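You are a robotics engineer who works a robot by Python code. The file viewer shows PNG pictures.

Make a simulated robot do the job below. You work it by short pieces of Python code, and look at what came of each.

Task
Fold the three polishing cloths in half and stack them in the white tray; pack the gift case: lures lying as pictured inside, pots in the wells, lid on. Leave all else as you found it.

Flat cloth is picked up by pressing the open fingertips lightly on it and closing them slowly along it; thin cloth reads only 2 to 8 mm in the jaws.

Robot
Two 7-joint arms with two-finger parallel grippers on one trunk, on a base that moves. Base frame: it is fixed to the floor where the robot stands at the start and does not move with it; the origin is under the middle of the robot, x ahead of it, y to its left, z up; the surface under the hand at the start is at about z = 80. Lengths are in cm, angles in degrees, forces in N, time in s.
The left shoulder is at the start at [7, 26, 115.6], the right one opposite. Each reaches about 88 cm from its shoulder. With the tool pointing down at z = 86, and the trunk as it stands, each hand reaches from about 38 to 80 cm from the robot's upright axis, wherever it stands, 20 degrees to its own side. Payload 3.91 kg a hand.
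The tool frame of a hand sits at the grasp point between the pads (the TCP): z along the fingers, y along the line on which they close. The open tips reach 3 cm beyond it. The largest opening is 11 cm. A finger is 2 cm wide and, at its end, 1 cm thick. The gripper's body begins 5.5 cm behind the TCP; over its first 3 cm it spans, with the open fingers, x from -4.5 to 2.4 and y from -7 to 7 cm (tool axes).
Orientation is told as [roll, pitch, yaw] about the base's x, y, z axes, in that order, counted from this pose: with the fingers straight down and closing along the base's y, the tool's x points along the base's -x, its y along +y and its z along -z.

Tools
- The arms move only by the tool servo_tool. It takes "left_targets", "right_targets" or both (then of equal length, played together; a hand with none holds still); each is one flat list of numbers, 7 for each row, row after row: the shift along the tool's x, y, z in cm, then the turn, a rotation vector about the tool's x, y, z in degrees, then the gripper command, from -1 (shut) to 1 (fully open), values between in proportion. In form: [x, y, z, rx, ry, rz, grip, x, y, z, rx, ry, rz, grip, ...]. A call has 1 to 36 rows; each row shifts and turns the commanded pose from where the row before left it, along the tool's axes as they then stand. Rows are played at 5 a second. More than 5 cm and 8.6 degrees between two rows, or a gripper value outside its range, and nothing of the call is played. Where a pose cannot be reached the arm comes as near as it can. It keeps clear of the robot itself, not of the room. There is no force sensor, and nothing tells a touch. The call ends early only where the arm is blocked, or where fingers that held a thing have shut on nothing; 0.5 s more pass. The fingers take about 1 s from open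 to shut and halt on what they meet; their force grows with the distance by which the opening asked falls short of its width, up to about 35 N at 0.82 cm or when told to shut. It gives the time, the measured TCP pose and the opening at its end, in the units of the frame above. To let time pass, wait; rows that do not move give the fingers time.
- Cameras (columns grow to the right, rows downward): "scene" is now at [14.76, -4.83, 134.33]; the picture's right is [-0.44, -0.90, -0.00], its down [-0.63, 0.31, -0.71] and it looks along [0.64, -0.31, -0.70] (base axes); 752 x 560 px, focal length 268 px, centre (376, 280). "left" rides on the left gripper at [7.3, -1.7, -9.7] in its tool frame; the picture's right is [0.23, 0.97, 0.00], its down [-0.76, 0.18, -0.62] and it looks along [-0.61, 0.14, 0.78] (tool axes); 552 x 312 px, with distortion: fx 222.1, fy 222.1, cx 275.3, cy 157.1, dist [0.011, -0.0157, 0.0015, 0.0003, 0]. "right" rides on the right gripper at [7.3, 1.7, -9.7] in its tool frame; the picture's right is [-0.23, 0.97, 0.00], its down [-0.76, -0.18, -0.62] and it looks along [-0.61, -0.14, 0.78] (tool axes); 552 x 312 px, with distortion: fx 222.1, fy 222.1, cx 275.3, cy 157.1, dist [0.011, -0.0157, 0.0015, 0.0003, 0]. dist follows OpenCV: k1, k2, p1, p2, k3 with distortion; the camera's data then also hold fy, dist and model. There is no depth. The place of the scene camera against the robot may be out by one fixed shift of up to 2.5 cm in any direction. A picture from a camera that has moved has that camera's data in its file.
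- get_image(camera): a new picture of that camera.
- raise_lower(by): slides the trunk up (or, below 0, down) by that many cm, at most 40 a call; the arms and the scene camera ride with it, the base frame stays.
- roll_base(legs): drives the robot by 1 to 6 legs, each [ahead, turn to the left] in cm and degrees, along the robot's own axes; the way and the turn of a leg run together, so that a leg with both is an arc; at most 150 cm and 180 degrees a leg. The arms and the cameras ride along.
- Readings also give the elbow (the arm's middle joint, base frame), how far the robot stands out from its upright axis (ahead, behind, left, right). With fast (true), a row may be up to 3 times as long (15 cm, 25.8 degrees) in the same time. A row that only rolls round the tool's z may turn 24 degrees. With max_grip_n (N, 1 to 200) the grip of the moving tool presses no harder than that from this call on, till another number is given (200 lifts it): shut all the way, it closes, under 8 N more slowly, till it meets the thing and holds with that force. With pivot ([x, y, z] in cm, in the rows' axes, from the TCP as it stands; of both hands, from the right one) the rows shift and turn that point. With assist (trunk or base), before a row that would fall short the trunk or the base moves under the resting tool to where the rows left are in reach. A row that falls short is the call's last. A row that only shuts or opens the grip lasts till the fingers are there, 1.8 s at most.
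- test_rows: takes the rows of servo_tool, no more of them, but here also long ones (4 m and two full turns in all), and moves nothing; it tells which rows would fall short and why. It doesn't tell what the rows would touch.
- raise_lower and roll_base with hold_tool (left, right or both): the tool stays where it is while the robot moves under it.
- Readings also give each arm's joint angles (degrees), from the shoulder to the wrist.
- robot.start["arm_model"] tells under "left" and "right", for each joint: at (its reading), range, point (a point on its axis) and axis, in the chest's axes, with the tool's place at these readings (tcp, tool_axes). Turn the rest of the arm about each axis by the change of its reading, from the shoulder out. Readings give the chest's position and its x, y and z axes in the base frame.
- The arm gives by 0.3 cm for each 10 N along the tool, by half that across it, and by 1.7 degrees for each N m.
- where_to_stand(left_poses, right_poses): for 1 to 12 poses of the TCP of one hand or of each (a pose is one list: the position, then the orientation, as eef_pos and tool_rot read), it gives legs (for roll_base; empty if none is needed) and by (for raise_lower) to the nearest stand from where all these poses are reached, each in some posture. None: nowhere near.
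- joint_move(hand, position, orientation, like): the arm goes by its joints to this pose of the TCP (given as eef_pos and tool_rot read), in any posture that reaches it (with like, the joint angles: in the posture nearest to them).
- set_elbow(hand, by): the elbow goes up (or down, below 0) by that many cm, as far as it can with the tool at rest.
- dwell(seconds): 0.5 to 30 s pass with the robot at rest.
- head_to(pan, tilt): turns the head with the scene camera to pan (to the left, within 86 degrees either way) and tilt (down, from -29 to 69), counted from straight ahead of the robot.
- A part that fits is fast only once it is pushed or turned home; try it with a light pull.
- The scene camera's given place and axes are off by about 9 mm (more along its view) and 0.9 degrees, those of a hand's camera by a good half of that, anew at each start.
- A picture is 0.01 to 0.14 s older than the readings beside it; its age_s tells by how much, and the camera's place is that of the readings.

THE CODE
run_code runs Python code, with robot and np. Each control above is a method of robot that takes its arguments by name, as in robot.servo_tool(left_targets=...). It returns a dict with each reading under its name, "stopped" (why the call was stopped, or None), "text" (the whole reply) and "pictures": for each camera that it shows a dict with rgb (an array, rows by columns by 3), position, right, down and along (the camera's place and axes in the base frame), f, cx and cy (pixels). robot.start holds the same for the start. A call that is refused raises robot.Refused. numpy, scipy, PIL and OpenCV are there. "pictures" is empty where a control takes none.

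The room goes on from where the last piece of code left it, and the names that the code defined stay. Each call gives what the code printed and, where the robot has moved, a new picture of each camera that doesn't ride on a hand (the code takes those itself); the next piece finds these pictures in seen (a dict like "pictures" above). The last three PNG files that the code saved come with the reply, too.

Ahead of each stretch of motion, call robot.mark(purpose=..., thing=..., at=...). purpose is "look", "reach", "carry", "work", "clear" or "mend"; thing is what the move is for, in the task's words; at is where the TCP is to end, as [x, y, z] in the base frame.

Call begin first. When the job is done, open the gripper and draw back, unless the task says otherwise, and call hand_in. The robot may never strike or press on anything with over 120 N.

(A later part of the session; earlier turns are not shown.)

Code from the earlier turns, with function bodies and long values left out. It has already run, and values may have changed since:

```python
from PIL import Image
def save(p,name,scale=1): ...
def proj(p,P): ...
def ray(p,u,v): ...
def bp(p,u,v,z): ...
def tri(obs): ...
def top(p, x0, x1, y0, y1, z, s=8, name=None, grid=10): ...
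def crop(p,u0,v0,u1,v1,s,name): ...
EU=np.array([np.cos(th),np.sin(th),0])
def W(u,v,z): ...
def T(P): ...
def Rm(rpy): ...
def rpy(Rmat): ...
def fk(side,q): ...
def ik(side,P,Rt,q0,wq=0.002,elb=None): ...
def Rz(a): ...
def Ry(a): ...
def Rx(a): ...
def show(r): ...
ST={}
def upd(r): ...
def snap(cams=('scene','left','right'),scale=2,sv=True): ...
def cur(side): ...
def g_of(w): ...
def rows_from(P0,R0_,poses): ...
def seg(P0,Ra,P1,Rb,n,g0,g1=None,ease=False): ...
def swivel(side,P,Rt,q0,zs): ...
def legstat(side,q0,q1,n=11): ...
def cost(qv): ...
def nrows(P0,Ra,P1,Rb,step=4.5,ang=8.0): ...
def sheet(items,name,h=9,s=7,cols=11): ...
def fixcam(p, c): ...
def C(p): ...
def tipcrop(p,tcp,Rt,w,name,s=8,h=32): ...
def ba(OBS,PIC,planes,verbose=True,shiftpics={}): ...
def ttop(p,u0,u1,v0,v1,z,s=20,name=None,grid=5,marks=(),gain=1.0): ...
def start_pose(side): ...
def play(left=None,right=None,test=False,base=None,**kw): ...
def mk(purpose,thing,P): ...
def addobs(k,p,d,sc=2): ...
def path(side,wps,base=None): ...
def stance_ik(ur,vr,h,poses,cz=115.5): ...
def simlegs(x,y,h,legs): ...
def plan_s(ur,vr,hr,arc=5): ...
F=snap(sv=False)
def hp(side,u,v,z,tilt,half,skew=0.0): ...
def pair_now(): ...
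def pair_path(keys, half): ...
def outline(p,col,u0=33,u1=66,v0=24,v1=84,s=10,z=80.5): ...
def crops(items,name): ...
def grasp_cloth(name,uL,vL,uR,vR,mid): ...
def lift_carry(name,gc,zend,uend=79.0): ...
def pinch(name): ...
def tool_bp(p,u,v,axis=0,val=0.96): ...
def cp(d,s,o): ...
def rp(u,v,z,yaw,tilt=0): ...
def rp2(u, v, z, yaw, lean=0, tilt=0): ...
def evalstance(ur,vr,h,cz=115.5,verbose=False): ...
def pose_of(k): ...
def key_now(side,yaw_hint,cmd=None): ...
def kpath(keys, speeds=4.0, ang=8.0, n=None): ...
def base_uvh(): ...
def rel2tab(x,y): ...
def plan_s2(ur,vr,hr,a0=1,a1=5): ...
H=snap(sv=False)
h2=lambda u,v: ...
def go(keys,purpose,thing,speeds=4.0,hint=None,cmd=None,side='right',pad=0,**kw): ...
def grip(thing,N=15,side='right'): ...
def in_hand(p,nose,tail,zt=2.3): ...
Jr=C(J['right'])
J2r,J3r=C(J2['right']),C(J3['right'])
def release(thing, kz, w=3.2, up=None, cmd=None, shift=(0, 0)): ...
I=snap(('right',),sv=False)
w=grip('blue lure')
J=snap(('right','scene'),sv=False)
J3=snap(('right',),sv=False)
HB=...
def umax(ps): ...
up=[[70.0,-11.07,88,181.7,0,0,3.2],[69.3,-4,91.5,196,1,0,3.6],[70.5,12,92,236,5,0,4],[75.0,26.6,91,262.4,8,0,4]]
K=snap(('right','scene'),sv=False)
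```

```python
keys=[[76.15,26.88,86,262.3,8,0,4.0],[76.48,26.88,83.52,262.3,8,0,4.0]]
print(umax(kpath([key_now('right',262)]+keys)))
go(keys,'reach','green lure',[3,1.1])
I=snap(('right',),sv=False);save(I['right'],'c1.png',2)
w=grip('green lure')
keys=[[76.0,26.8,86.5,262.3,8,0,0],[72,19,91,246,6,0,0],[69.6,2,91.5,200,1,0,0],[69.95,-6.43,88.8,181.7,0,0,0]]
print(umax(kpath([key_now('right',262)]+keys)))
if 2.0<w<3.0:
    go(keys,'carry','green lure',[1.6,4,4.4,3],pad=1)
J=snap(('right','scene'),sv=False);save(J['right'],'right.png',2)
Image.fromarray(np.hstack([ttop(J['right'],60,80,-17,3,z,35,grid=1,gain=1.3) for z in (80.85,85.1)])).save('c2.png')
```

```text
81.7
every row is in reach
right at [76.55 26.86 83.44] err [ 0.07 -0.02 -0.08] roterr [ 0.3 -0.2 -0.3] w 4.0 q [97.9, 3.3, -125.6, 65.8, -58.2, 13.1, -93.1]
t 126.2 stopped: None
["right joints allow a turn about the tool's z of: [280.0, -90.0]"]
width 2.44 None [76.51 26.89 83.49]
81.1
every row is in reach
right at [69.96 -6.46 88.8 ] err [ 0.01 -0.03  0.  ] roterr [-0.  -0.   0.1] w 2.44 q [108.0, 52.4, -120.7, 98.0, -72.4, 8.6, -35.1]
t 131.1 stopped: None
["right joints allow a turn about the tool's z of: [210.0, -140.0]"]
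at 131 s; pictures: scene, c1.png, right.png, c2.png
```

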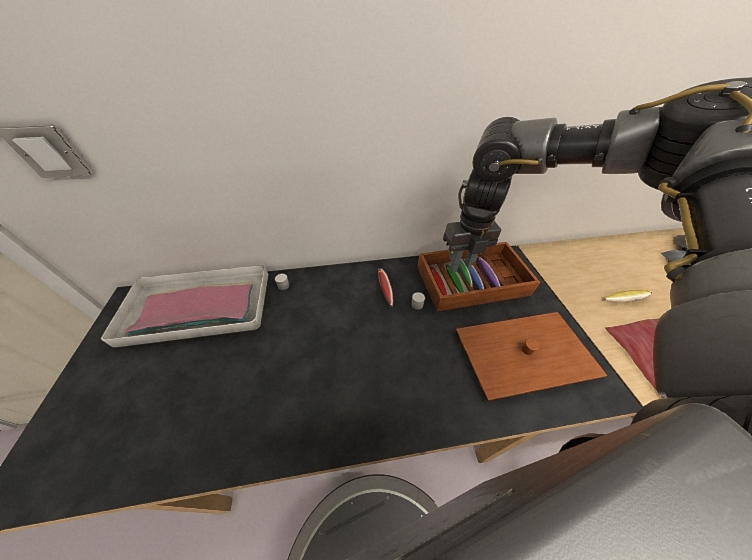

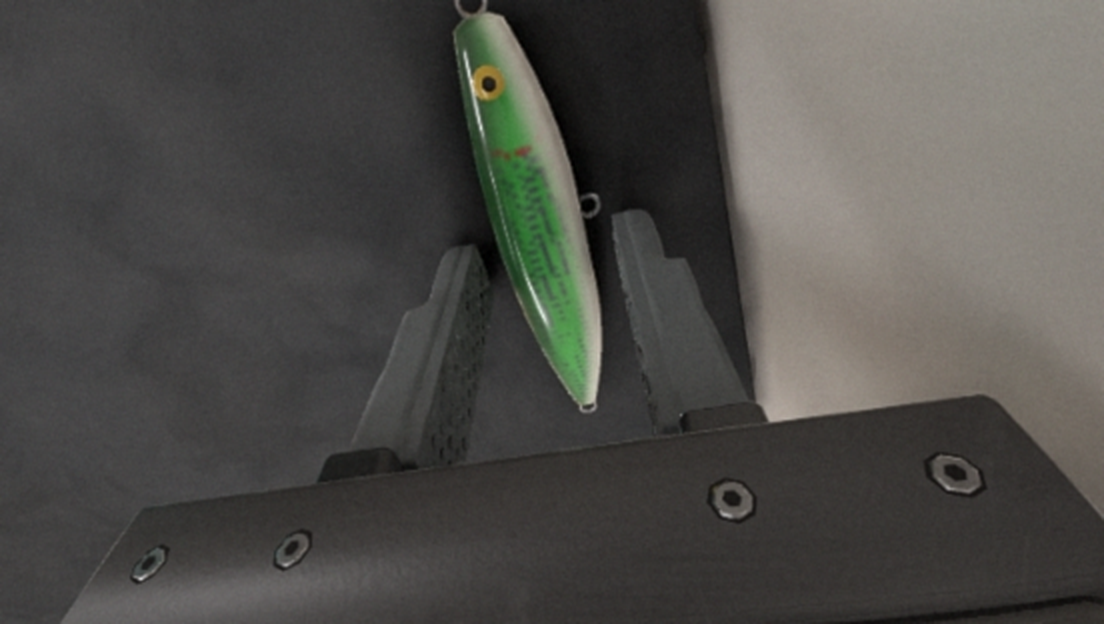

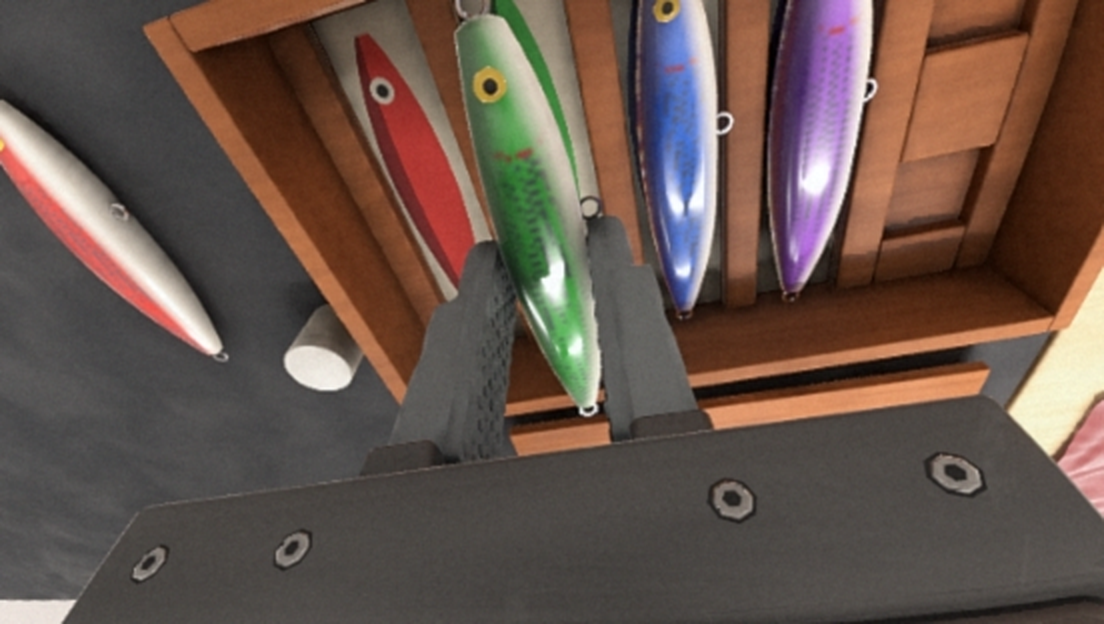

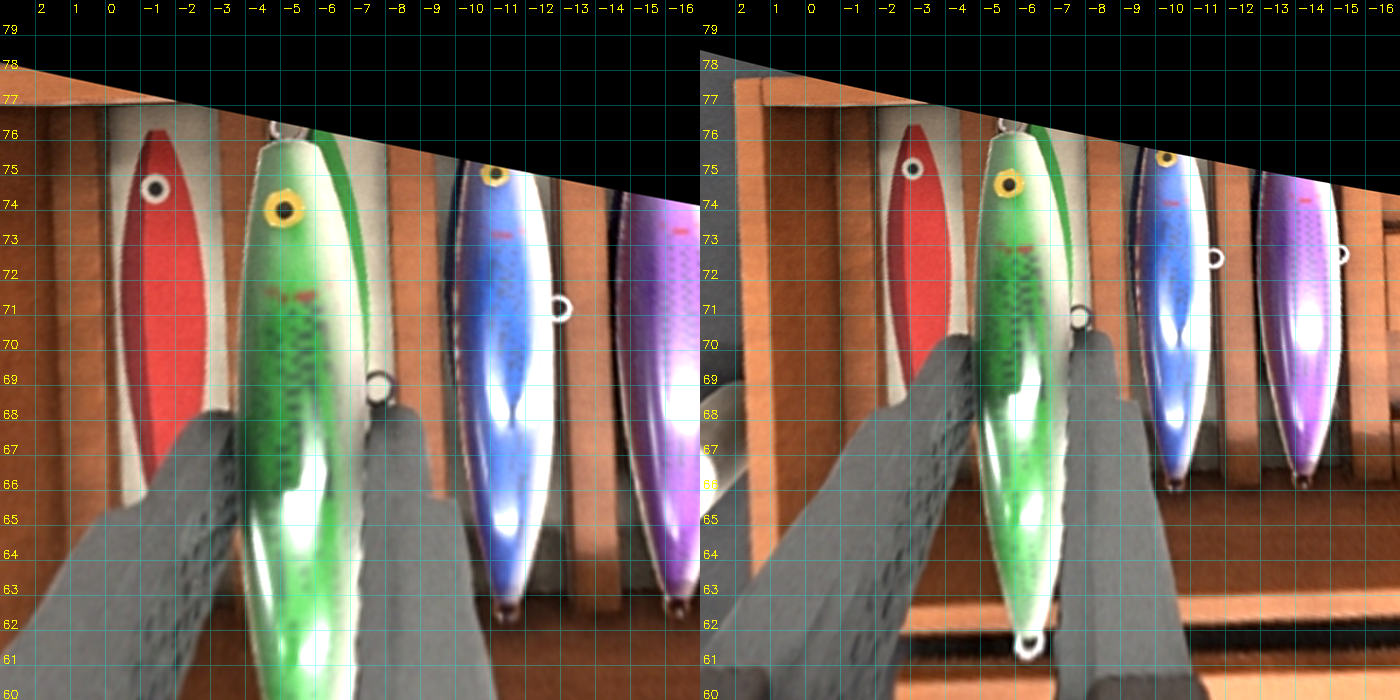

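```python
c,ang=in_hand(J['right'],(472,3),(588,409))
print('red tail',np.round(T(bp(C(J['right']),*h2(221,356),81.1)),2))
go([[69.95,-6.43,84.65,181.7,0,0,0]],'carry','green lure',0.9,pad=1)
J3=snap(('right',),sv=False);save(J3['right'],'c2.png',2)
if abs(cur('right')[0][2]-84.67)<0.15:
    release('green lure',[69.95,-6.43,84.7,181.7,0,0,0],up=[[69.95,-6.4,88,181.7,0,0,3.2],[70.2,-1,90.5,181.5,0,0,3.8],[70.6,12.5,89.5,181,0,0,4.2]])
K=snap(('right','scene'),sv=False);save(K['right'],'right.png',2)
ttop(K['right'],61,80,0,19,81.1,45,'c1.png',grid=1,gain=1.3);
```

```text
nose [ 6.58 -0.1   2.3 ] tail [-6.63 -0.09  2.3 ] centre [-0.02 -0.1   2.3 ] ang -0.0
red tail [64.65 11.98 81.1 ]
every row is in reach
right at [69.92 -6.48 84.68] err [-0.03 -0.05  0.03] roterr [0.  0.  0.2] w 2.44 q [102.7, 51.9, -121.0, 96.3, -68.3, 5.5, -35.8]
t 132.3 stopped: None
["right joints allow a turn about the tool's z of: [210.0, -140.0]"]
every row is in reach
right at [70.65 12.49 89.46] err [ 0.05 -0.01 -0.04] roterr [-0.1 -0.2 -0.1] w 4.26 q [103.5, 28.4, -114.2, 93.1, -71.9, 10.7, -14.1]
t 135.6 stopped: None
["right joints allow a turn about the tool's z of: [190.0, -170.0]"]
at 136 s; pictures: scene, c2.png, right.png, c1.png
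```

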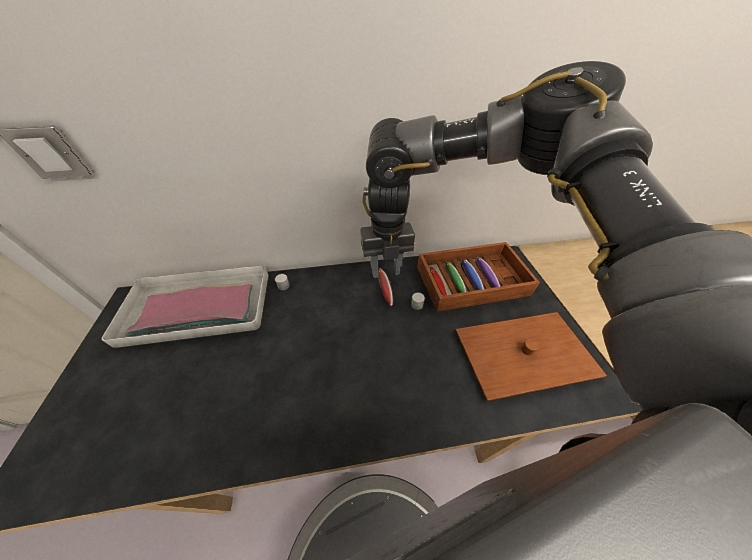

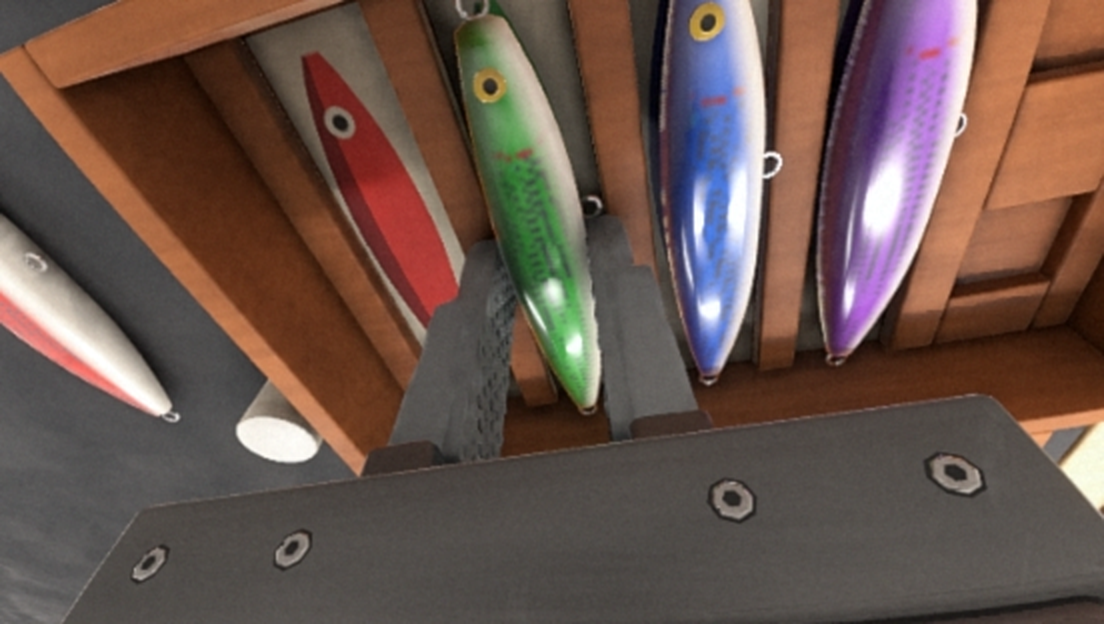

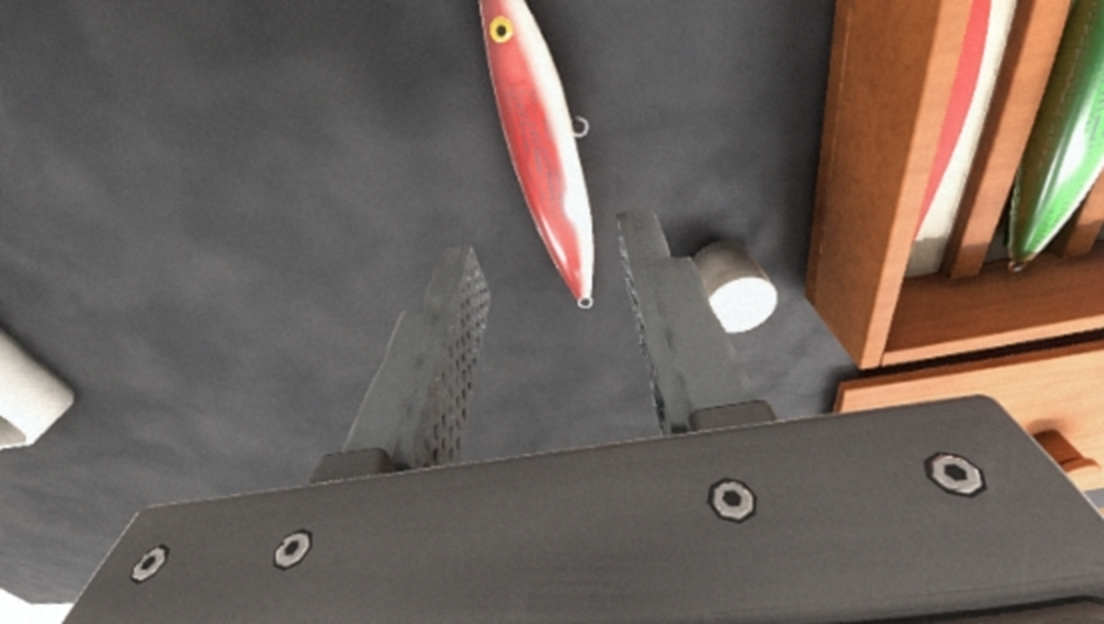

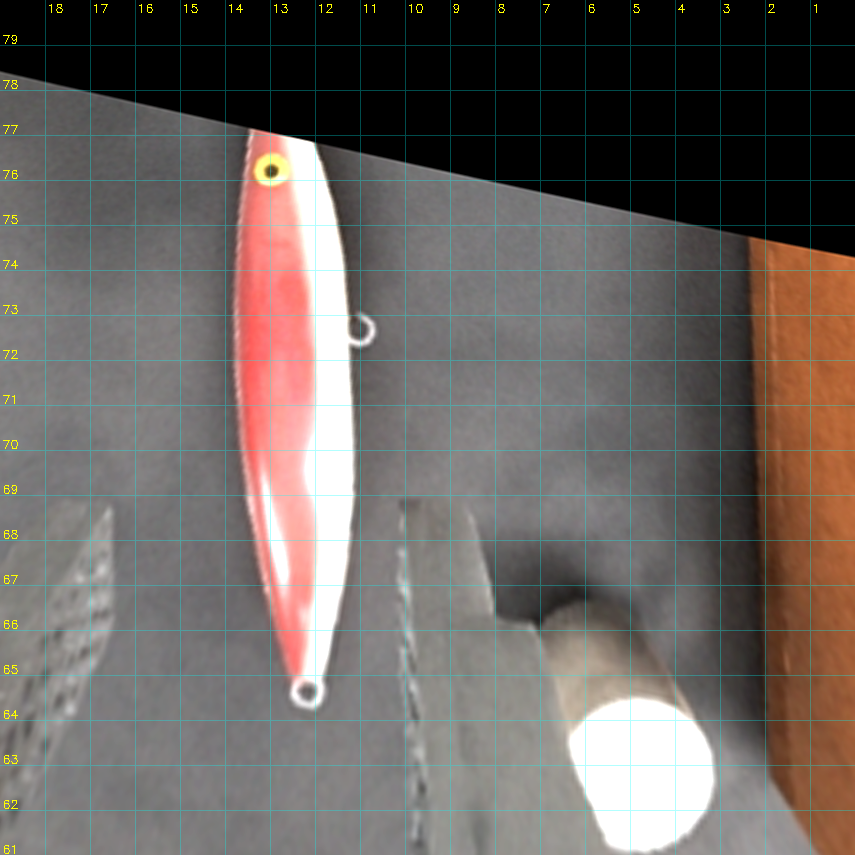

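```python
go([[71.2,12.45,86,182.9,0,0,4.2],[71.2,12.45,83.42,182.9,0,0,4.2]],'reach','red lure',[2.5,1.1])
w=grip('red lure')
keys=[[71.0,12.3,87,182.9,0,0,0],[70.2,6,90,182.3,0,1.5,0],[69.78,-1.98,88.6,181.7,0,4,0]]
if 2.0<w<3.0:
    go(keys,'carry','red lure',[1.8,3.5,2.5],pad=1)
J=snap(('right','scene'),sv=False);save(J['right'],'right.png',2)
Image.fromarray(np.hstack([ttop(J['right'],60,80,-13,7,z,35,grid=1,gain=1.3) for z in (80.85,85.1)])).save('c2.png')
```

```text
every row is in reach
right at [71.25 12.55 83.41] err [ 0.05  0.1  -0.01] roterr [-0.   0.3 -0.5] w 4.26 q [96.9, 27.1, -115.9, 88.2, -67.6, 7.1, -18.6]
t 136.8 stopped: None
["right joints allow a turn about the tool's z of: [190.0, -160.0]"]
width 2.41 None [71.28 12.54 83.38]
every row is in reach
right at [69.67 -2.01 88.56] err [-0.11 -0.03 -0.04] roterr [ 0.1 -0.1 -0.1] w 2.41 q [106.6, 50.2, -118.8, 100.2, -68.8, 9.4, -29.7]
t 140.6 stopped: None
["right joints allow a turn about the tool's z of: [200.0, -150.0]"]
at 141 s; pictures: scene, right.png, c2.png
```

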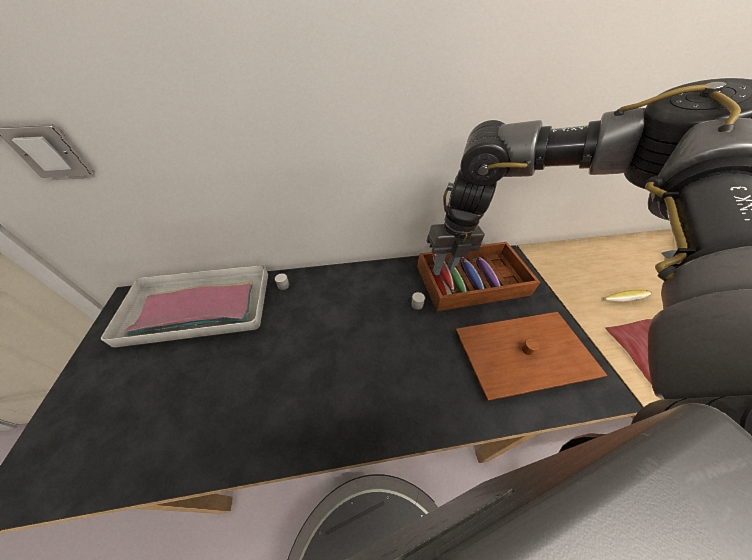

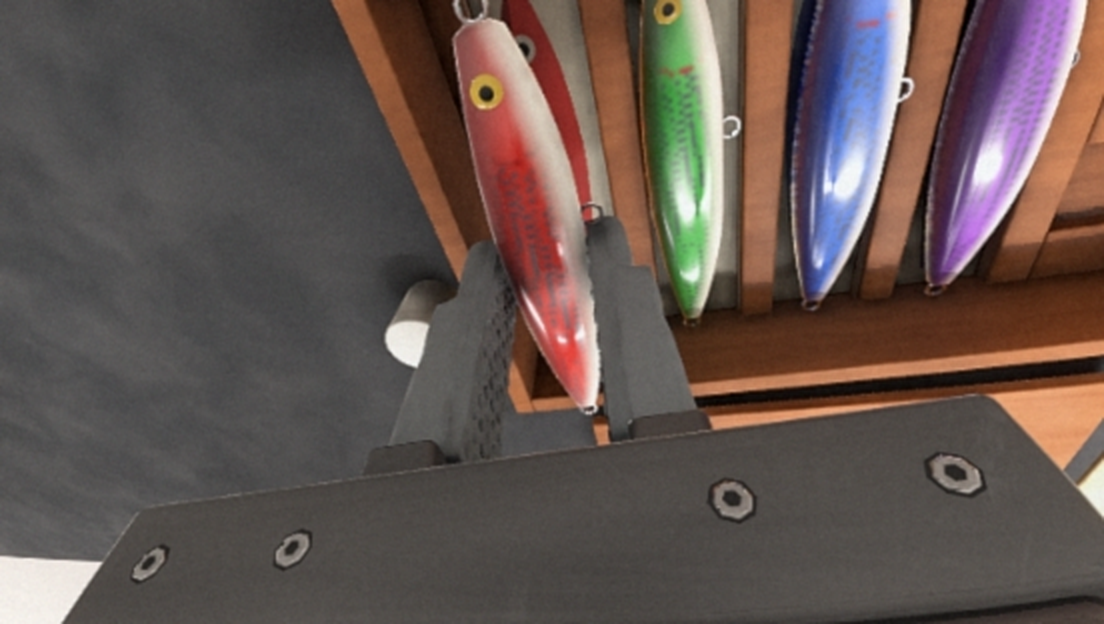

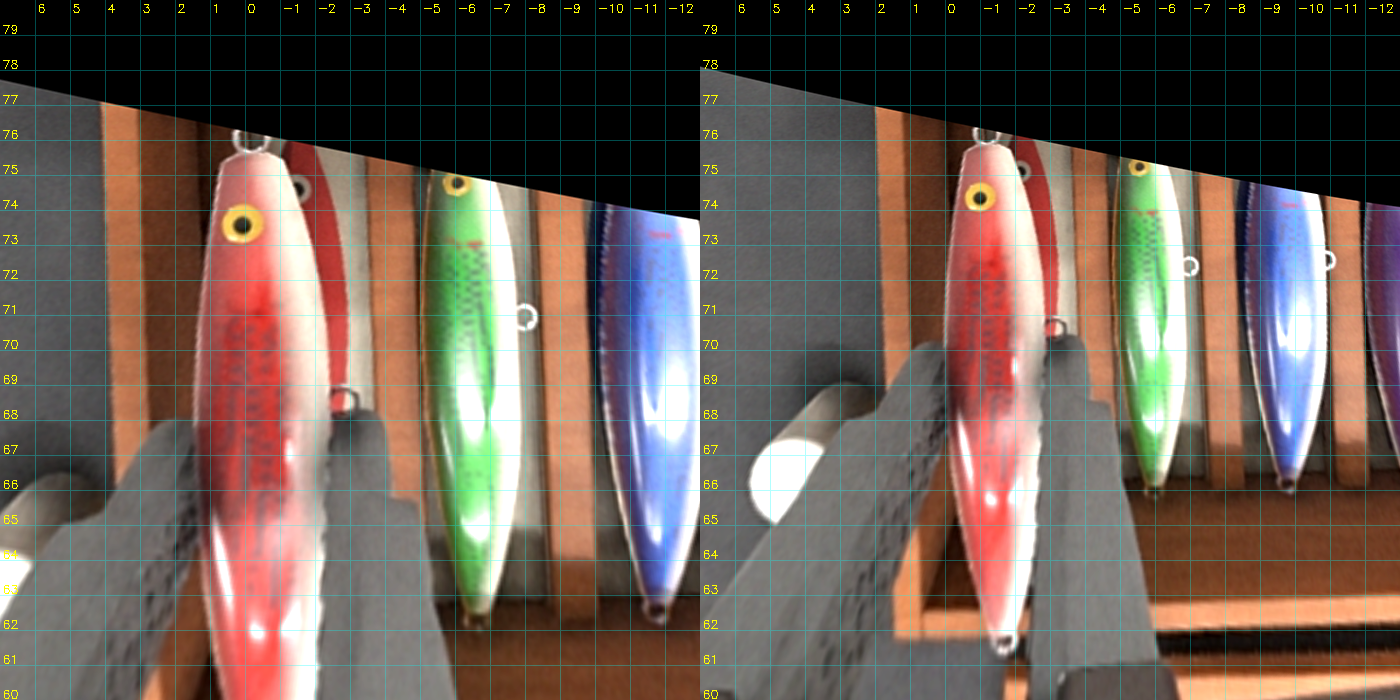

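```python
c,ang=in_hand(J['right'],(471,8),(589,409))
go([[69.87,-2.0,84.82,181.7,0,4,0]],'carry','red lure',0.9,pad=1)
J3=snap(('right',),sv=False);save(J3['right'],'right.png',2)
```

```text
nose [ 6.51 -0.18  2.3 ] tail [-6.64 -0.09  2.3 ] centre [-0.06 -0.13  2.3 ] ang -0.4
every row is in reach
right at [69.85 -1.99 84.83] err [-0.02  0.01  0.01] roterr [ 0.1 -0.1 -0.1] w 2.41 q [101.8, 49.5, -119.2, 98.1, -65.4, 6.7, -30.9]
t 142.0 stopped: None
["right joints allow a turn about the tool's z of: [200.0, -140.0]"]
at 142 s; pictures: scene, right.png
```

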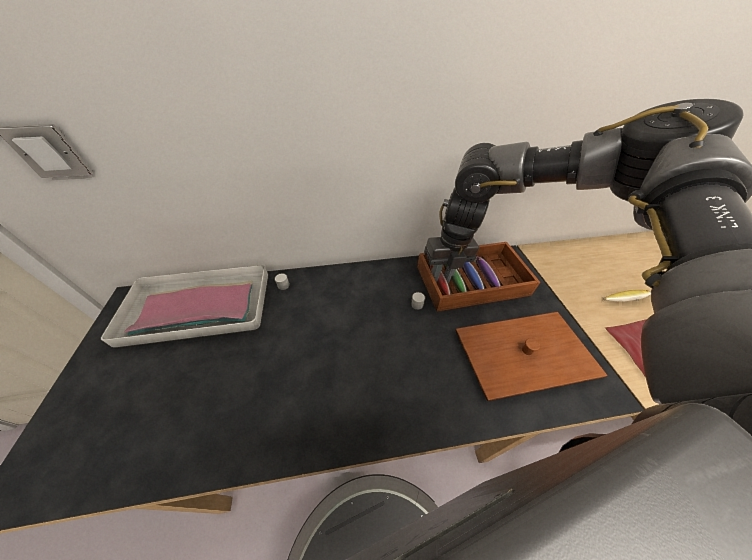

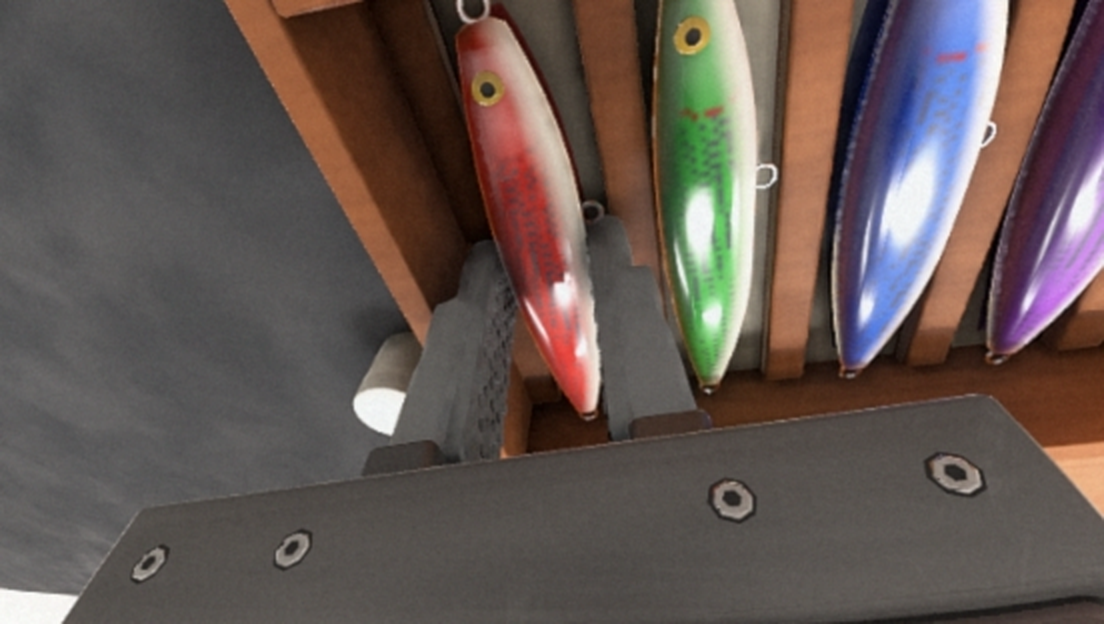

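```python
def ikk(k,q0=None):
    P,Rt=pose_of(k);Rc=np.array(ST['chest axes']).T;o=np.array(ST['chest position'])
    a=ik('right',Rc.T@(P-o),Rc.T@Rt,np.array(q0 if q0 is not None else ST['right_joint angles']));return np.round(a[0]),round(a[1],2)
for k in ([75.7,39.0,84.4,270,0,15],[75.7,39.0,84.4,270,0,22],[75,38,90,270,0,22],[74,-21,85,272,0,15],[74,-21,85,272,0,22],[74,-21,90,272,0,22],[64.7,5,84.4,270,0,15],[48.2,-14,85,272,0,0],[48.2,-14,85,182,0,0],[52,-13,92,272,0,0],[70.2,-11.4,89,272,0,0]):
    print(k,*ikk(k,[100,20,-120,80,-62,10,-100]))
print('pot1',*[np.round(T(x),2) if i==0 else x for i,x in enumerate(tri([(C(F['right']),*h2(147,91)),(C(H['scene']),*h2(700/2*0+213,732)),(C(K['scene']),281.5,278.5)]))])
crops([(K['scene'],(268,266,298,296),14,1.2),(K['scene'],(403,286,433,316),14,1.2),(K['right'],(340,112,400,172),7,0.8)],'c1.png')
```

```text
[75.7, 39.0, 84.4, 270, 0, 15] [  94.   -7. -124.   45.  -51.   31. -103.] 0.0
[75.7, 39.0, 84.4, 270, 0, 22] [  92.   -1. -116.   51.  -48.   24. -104.] 0.0
[75, 38, 90, 270, 0, 22] [  97.    3. -112.   60.  -52.   23. -102.] 0.0
[74, -21, 85, 272, 0, 15] [ 108.   59. -139.   69.  -54.   34. -155.] 0.0
[74, -21, 85, 272, 0, 22] [ 107.   60. -140.   65.  -50.   42. -156.] 0.0
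[74, -21, 90, 272, 0, 22] [ 114.   60. -141.   66.  -58.   43. -159.] 0.0
[64.7, 5, 84.4, 270, 0, 15] [ 101.   51. -120.  111.  -53.    4. -108.] 0.0
[48.2, -14, 85, 272, 0, 0] [ 107.   84. -120.  140.  -80.   -9. -114.] 0.0
[48.2, -14, 85, 182, 0, 0] [ 108.   84. -121.  140.  -80.   -9.  -24.] 0.0
[52, -13, 92, 272, 0, 0] [ 130.   78. -129.  138.  -84.    5. -112.] 0.0
[70.2, -11.4, 89, 272, 0, 0] [ 114.   55. -130.   95.  -69.   11. -132.] 0.0
pot1 [76.53 39.1  82.83] [array([ 1.2, -0.4]), array([ 0.2, -1.4]), array([-0.5,  0.5])]
at 142 s; pictures: c1.png
```

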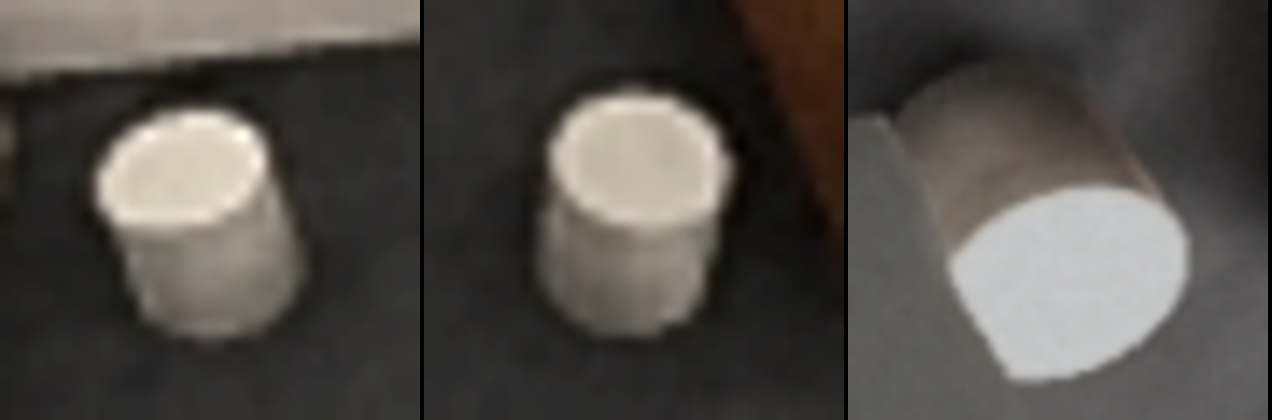

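```python
print('pot2',np.round(T(bp(C(K['right']),371.3,152.3,83.07)),2))
up=[[69.8,-2.3,88.2,181.7,0,4,3.05],[67.5,0,90.5,215,0,9,4],[64.8,3.6,89.5,271.7,0,15,4.6]]
release('red lure',[69.87,-2.0,84.86,181.7,0,4,0],w=3.05,shift=(0.05,-0.15),up=up)
K=snap(('right','scene'),sv=False);save(K['right'],'right.png',2);crop(K['scene'],410,230,550,320,8,'c2.png')
ttop(K['right'],59,71,-1,11,83.05,60,'c1.png',grid=1,gain=1.0);
```

```text
pot2 [64.48  5.42 83.07]
every row is in reach
right at [64.82  3.56 89.48] err [ 0.02 -0.04 -0.02] roterr [ 0.1 -0.2  0. ] w 4.51 q [108.6, 53.5, -119.7, 113.8, -57.8, 8.9, -109.3]
t 146.4 stopped: None
["right joints allow a turn about the tool's z of: [280.0, -60.0]"]
at 146 s; pictures: scene, right.png, c2.png, c1.png
```

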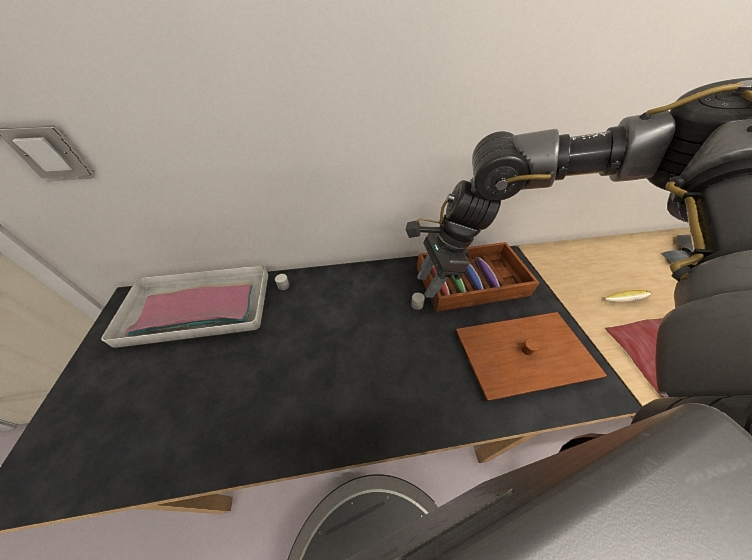

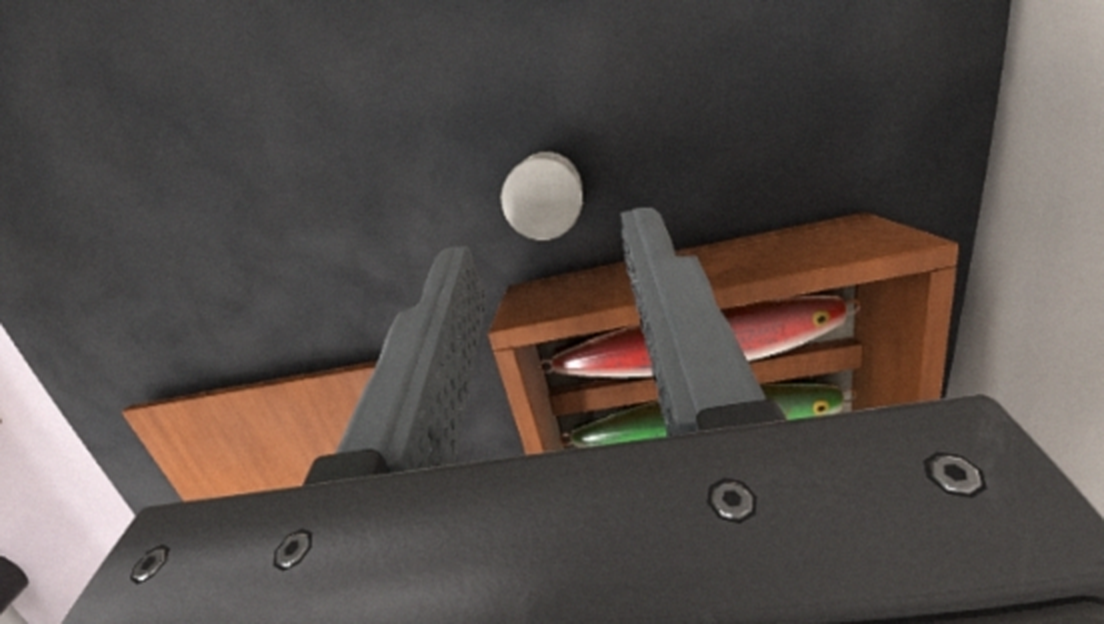

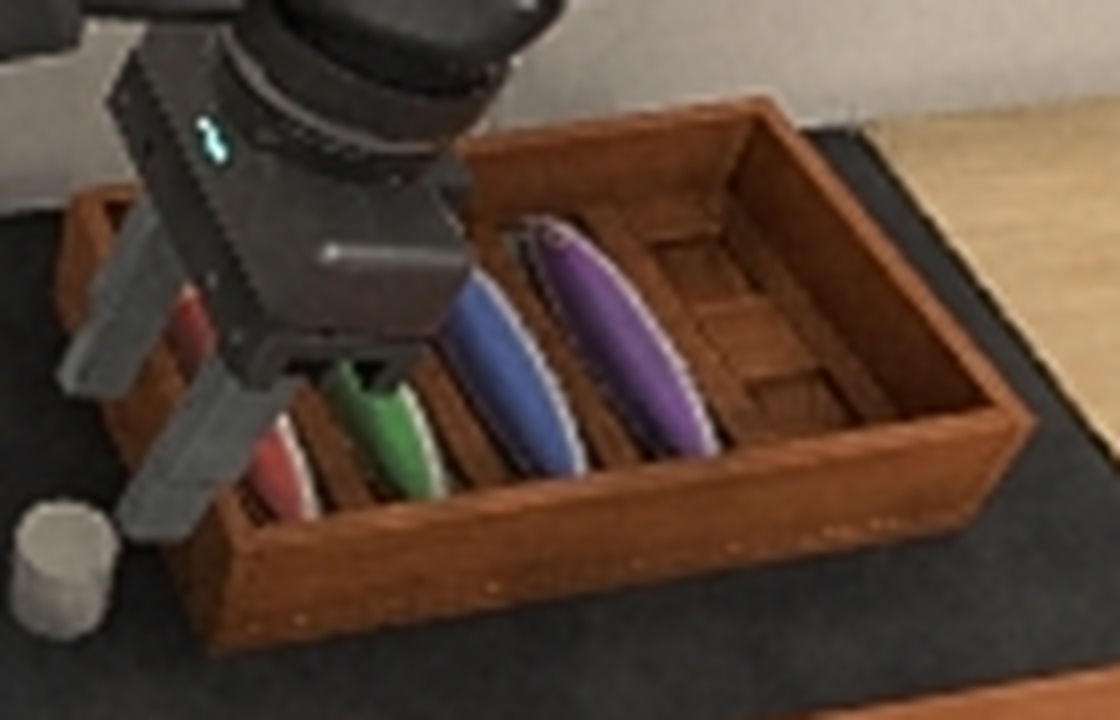

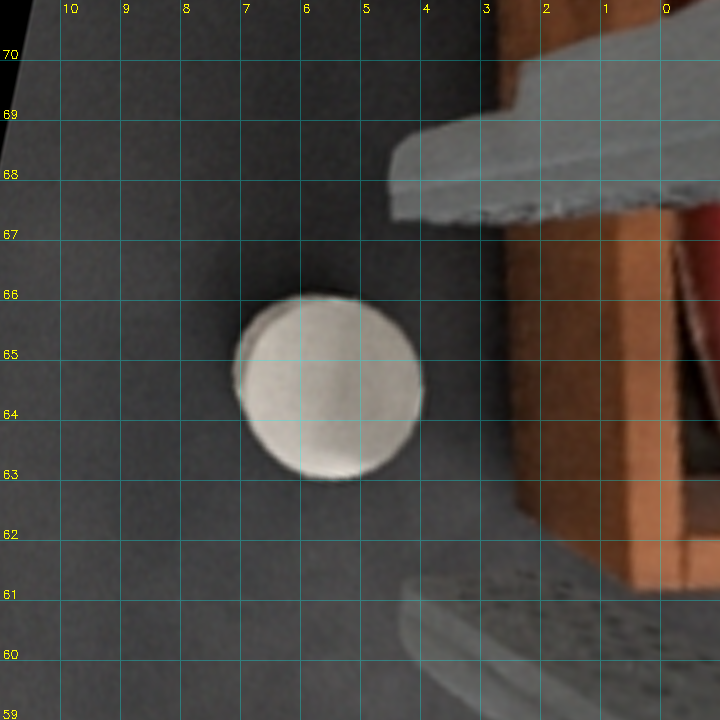

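```python
go([[64.52,4.6,86,271.7,0,15,4.6],[64.52,4.98,84.25,271.7,0,15,4.6]],'reach','pot',[2,1.0])
I=snap(('right',),sv=False);save(I['right'],'c1.png',2)
w=grip('pot',12)
if 2.5<w<3.2:
    go([[64.6,4.9,88,271.7,0,15,0],[65.2,0,91,271.7,0,15,0],[66.8,-15,91,271.7,0,15,0],[67.2,-21.2,88.3,271.7,0,15,0]],'carry','pot',[1.8,3.2,4.2,2.5],pad=1)
J=snap(('right','scene'),sv=False);save(J['right'],'right.png',2)
ttop(J['right'],61,79,-26,-10,81.5,50,'c2.png',grid=1,gain=1.2);
```

```text
every row is in reach
right at [64.53  4.96 84.27] err [ 0.01 -0.02  0.02] roterr [ 0.   0.1 -0. ] w 4.51 q [102.0, 50.5, -121.9, 111.7, -52.0, 3.8, -109.7]
t 147.7 stopped: None
["right joints allow a turn about the tool's z of: [280.0, -60.0]"]
width 2.94 None [64.54  4.97 84.24]
every row is in reach
right at [ 67.19 -21.25  88.37] err [-0.01 -0.05  0.07] roterr [ 0.2  0.2 -0.1] w 2.91 q [116.5, 72.3, -131.3, 86.4, -67.9, 22.4, -154.6]
t 152.1 stopped: None
["right joints allow a turn about the tool's z of: [330.0, -20.0]"]
at 152 s; pictures: scene, c1.png, right.png, c2.png
```

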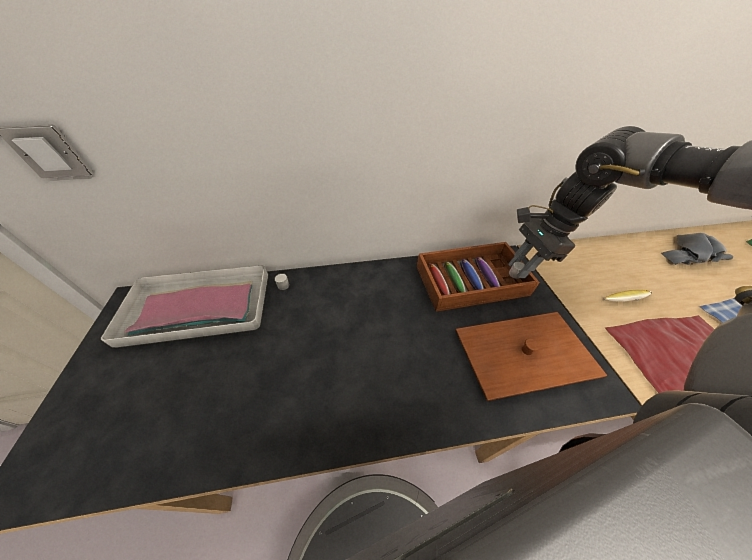

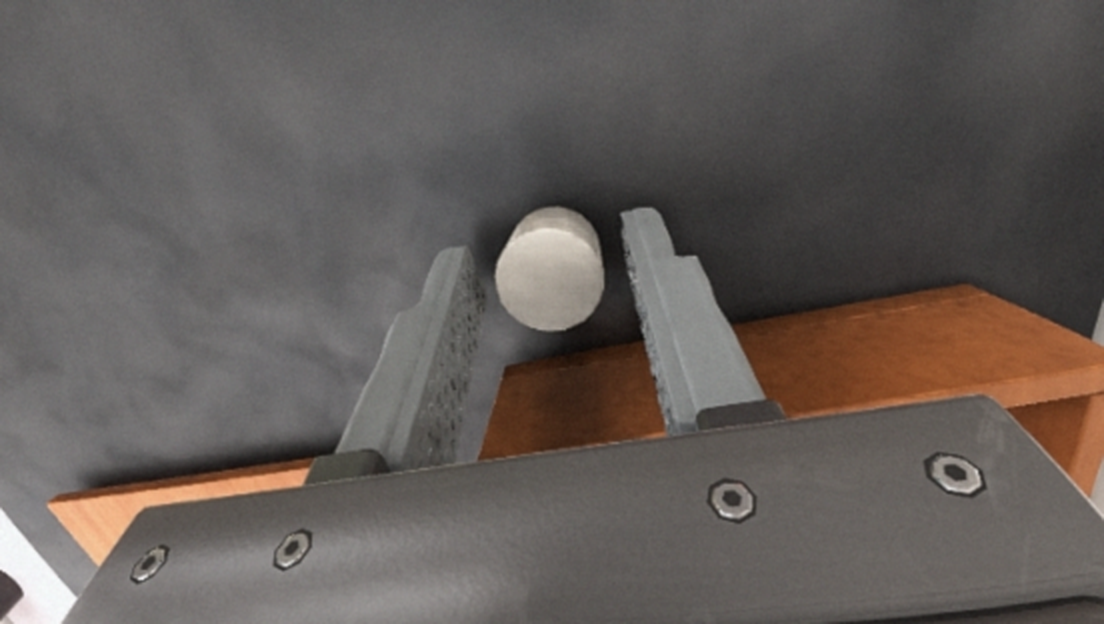

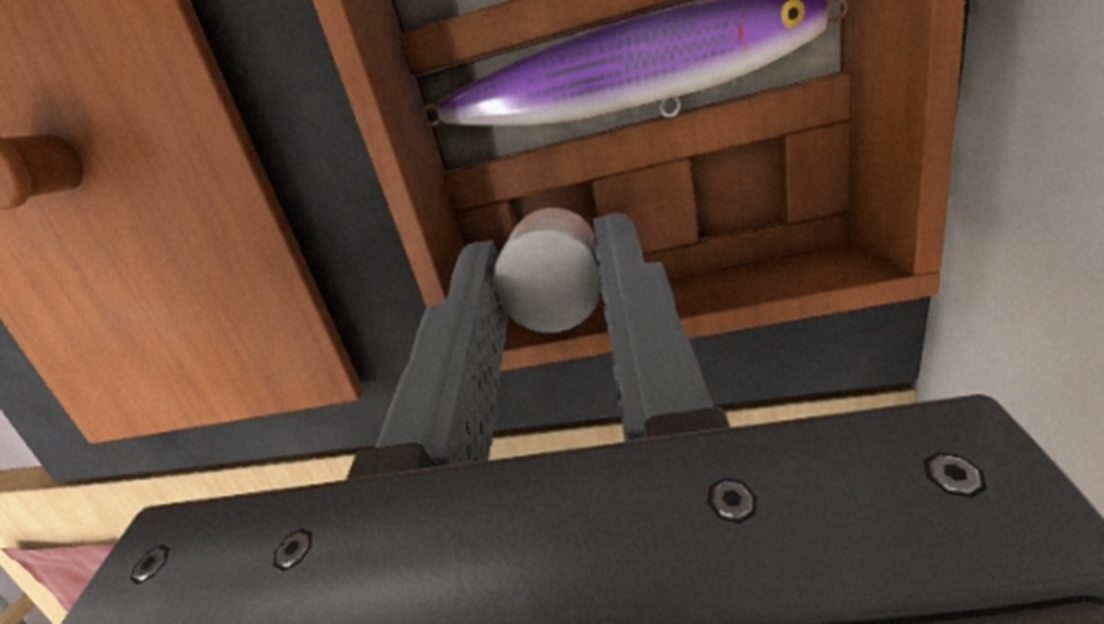

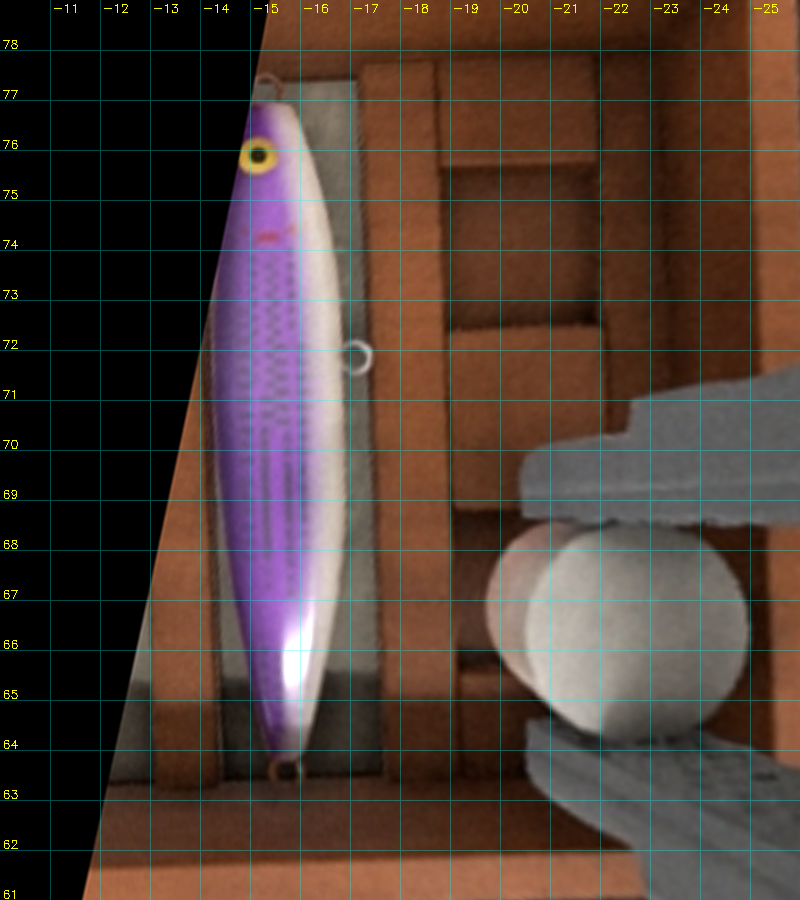

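```python
dz=cur('right')[0][2]-84.24
Image.fromarray(np.hstack([ttop(J['right'],64,70.5,-24,-17.5,z,75,grid=0.5,gain=1.3) for z in (83.05+dz,80.27+dz,81.5)])).save('c1.png')
Image.fromarray(np.hstack([ttop(I['right'],61.5,68,2,8.5,z,75,grid=0.5,gain=1.1) for z in (83.05,80.27)])).save('c2.png')
```

```text
at 152 s; pictures: c1.png, c2.png
```

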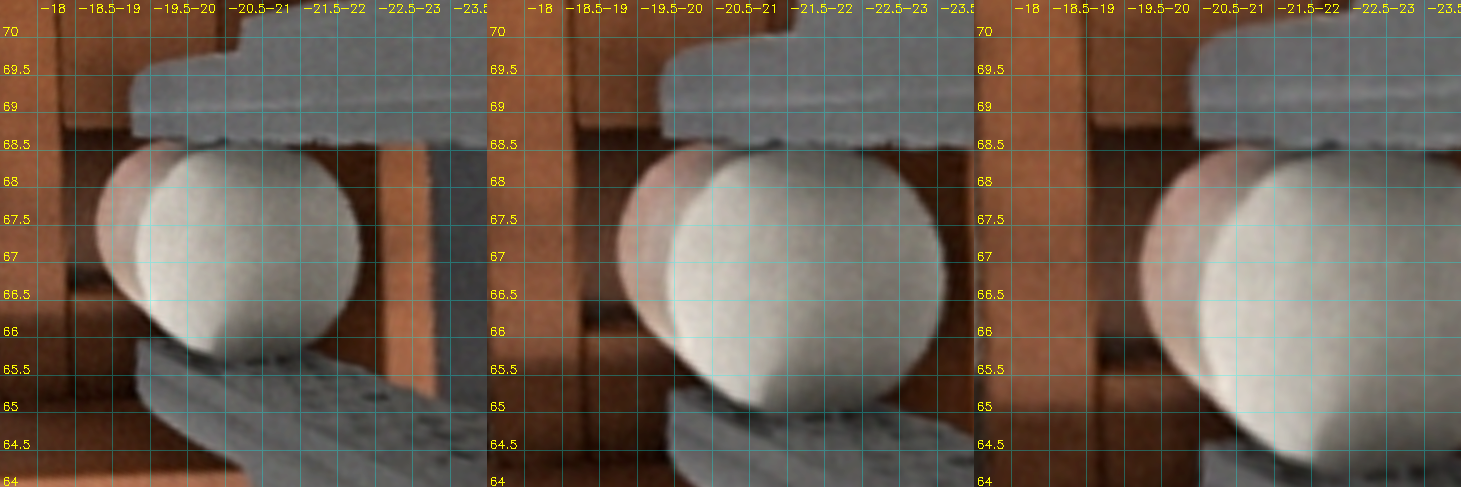

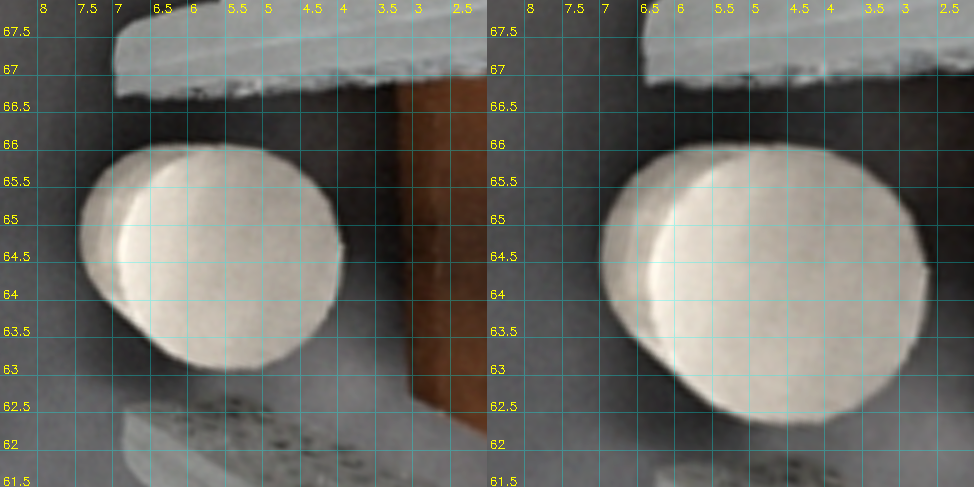

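```python
go([[67.27,-21.12,86.2,271.7,0,15,0],[67.27,-21.12,84.85,271.7,0,15,0]],'carry','pot',[0.8,0.4],pad=1)
J3=snap(('right',),sv=False);save(J3['right'],'right.png',2)
```

```text
every row is in reach
right at [ 67.34 -21.09  85.22] err [0.07 0.03 0.37] roterr [-0.1 -0.4  0.4] w 2.94 q [108.0, 72.3, -126.6, 85.1, -64.0, 20.4, -155.5]
t 153.7 stopped: None
["right joints allow a turn about the tool's z of: [330.0, -20.0]"]
at 154 s; pictures: scene, right.png
```

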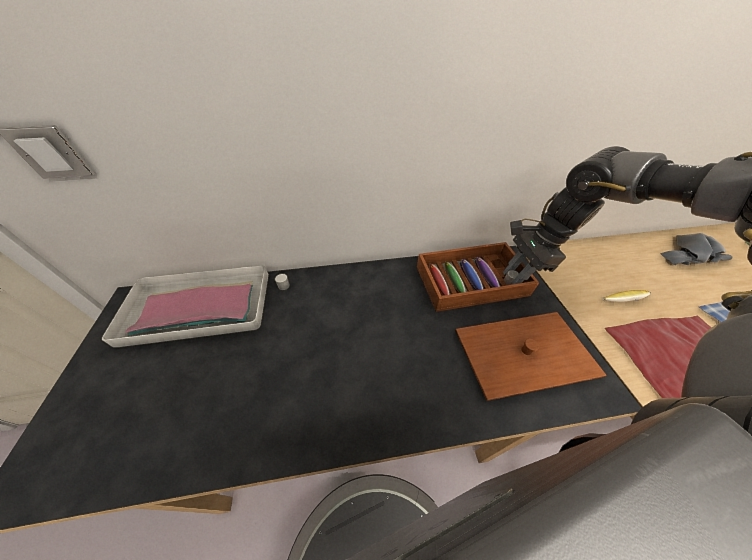

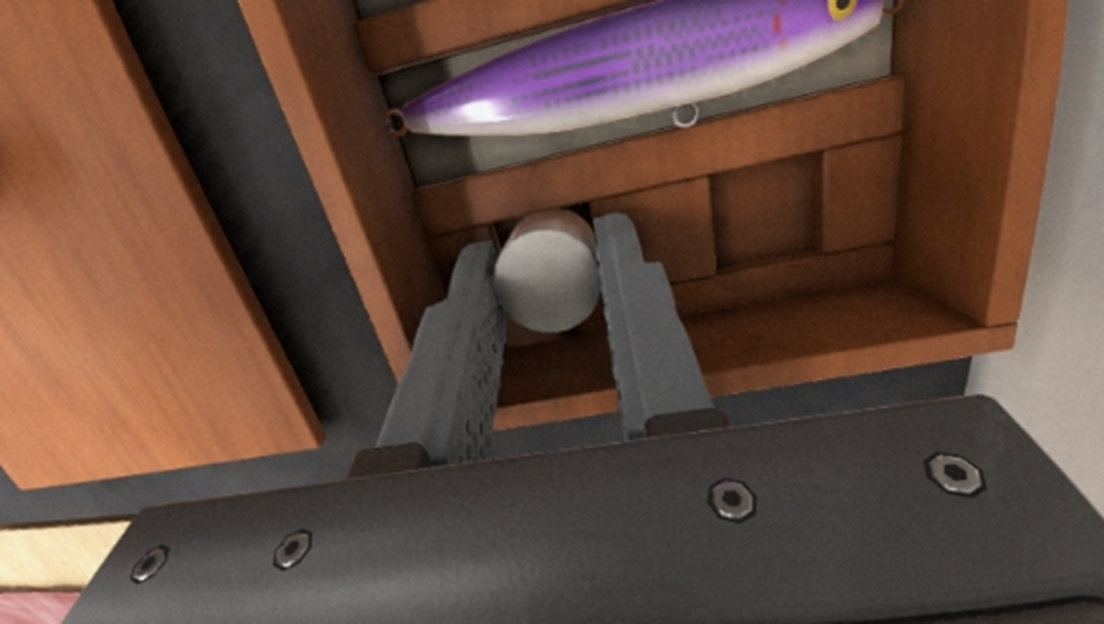

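```python
Ja,Jb=C(J['right']),C(J3['right'])
for n,a,b,c,d,e_ in [('w1NL',(620,92),(638,133),(657,169),(691,158),(708,176)),('w1NR',(708,68),(734,110),(778,141),(698,243),(717,275)),('w2FL',(633,181),(647,228),(668,274),(592,181),(589,202))]:
    x,e=tri([(Jr,*h2(*a)),(J2r,*h2(*b)),(J3r,*h2(*c)),(Ja,*h2(*d)),(Jb,*h2(*e_))]);print(n,np.round(T(x),2),np.abs(e).max())
crops([(J3['right'],(230,60,430,180),7,2.0)],'c1.png')
Image.fromarray(np.hstack([ttop(J3['right'],64,77,-24,-17.5,z,70,grid=0.5,gain=1.8) for z in (81.25,81.55)])).save('c2.png')
crop(snap(('scene',),sv=False)['scene'],470,235,550,305,14,'c3.png')
```

```text
w1NL [ 72.35 -19.01  81.75] 1.4
w1NR [ 72.45 -22.13  81.7 ] 1.2
w2FL [ 68.81 -19.15  81.63] 1.3
at 154 s; pictures: c1.png, c2.png, c3.png
```

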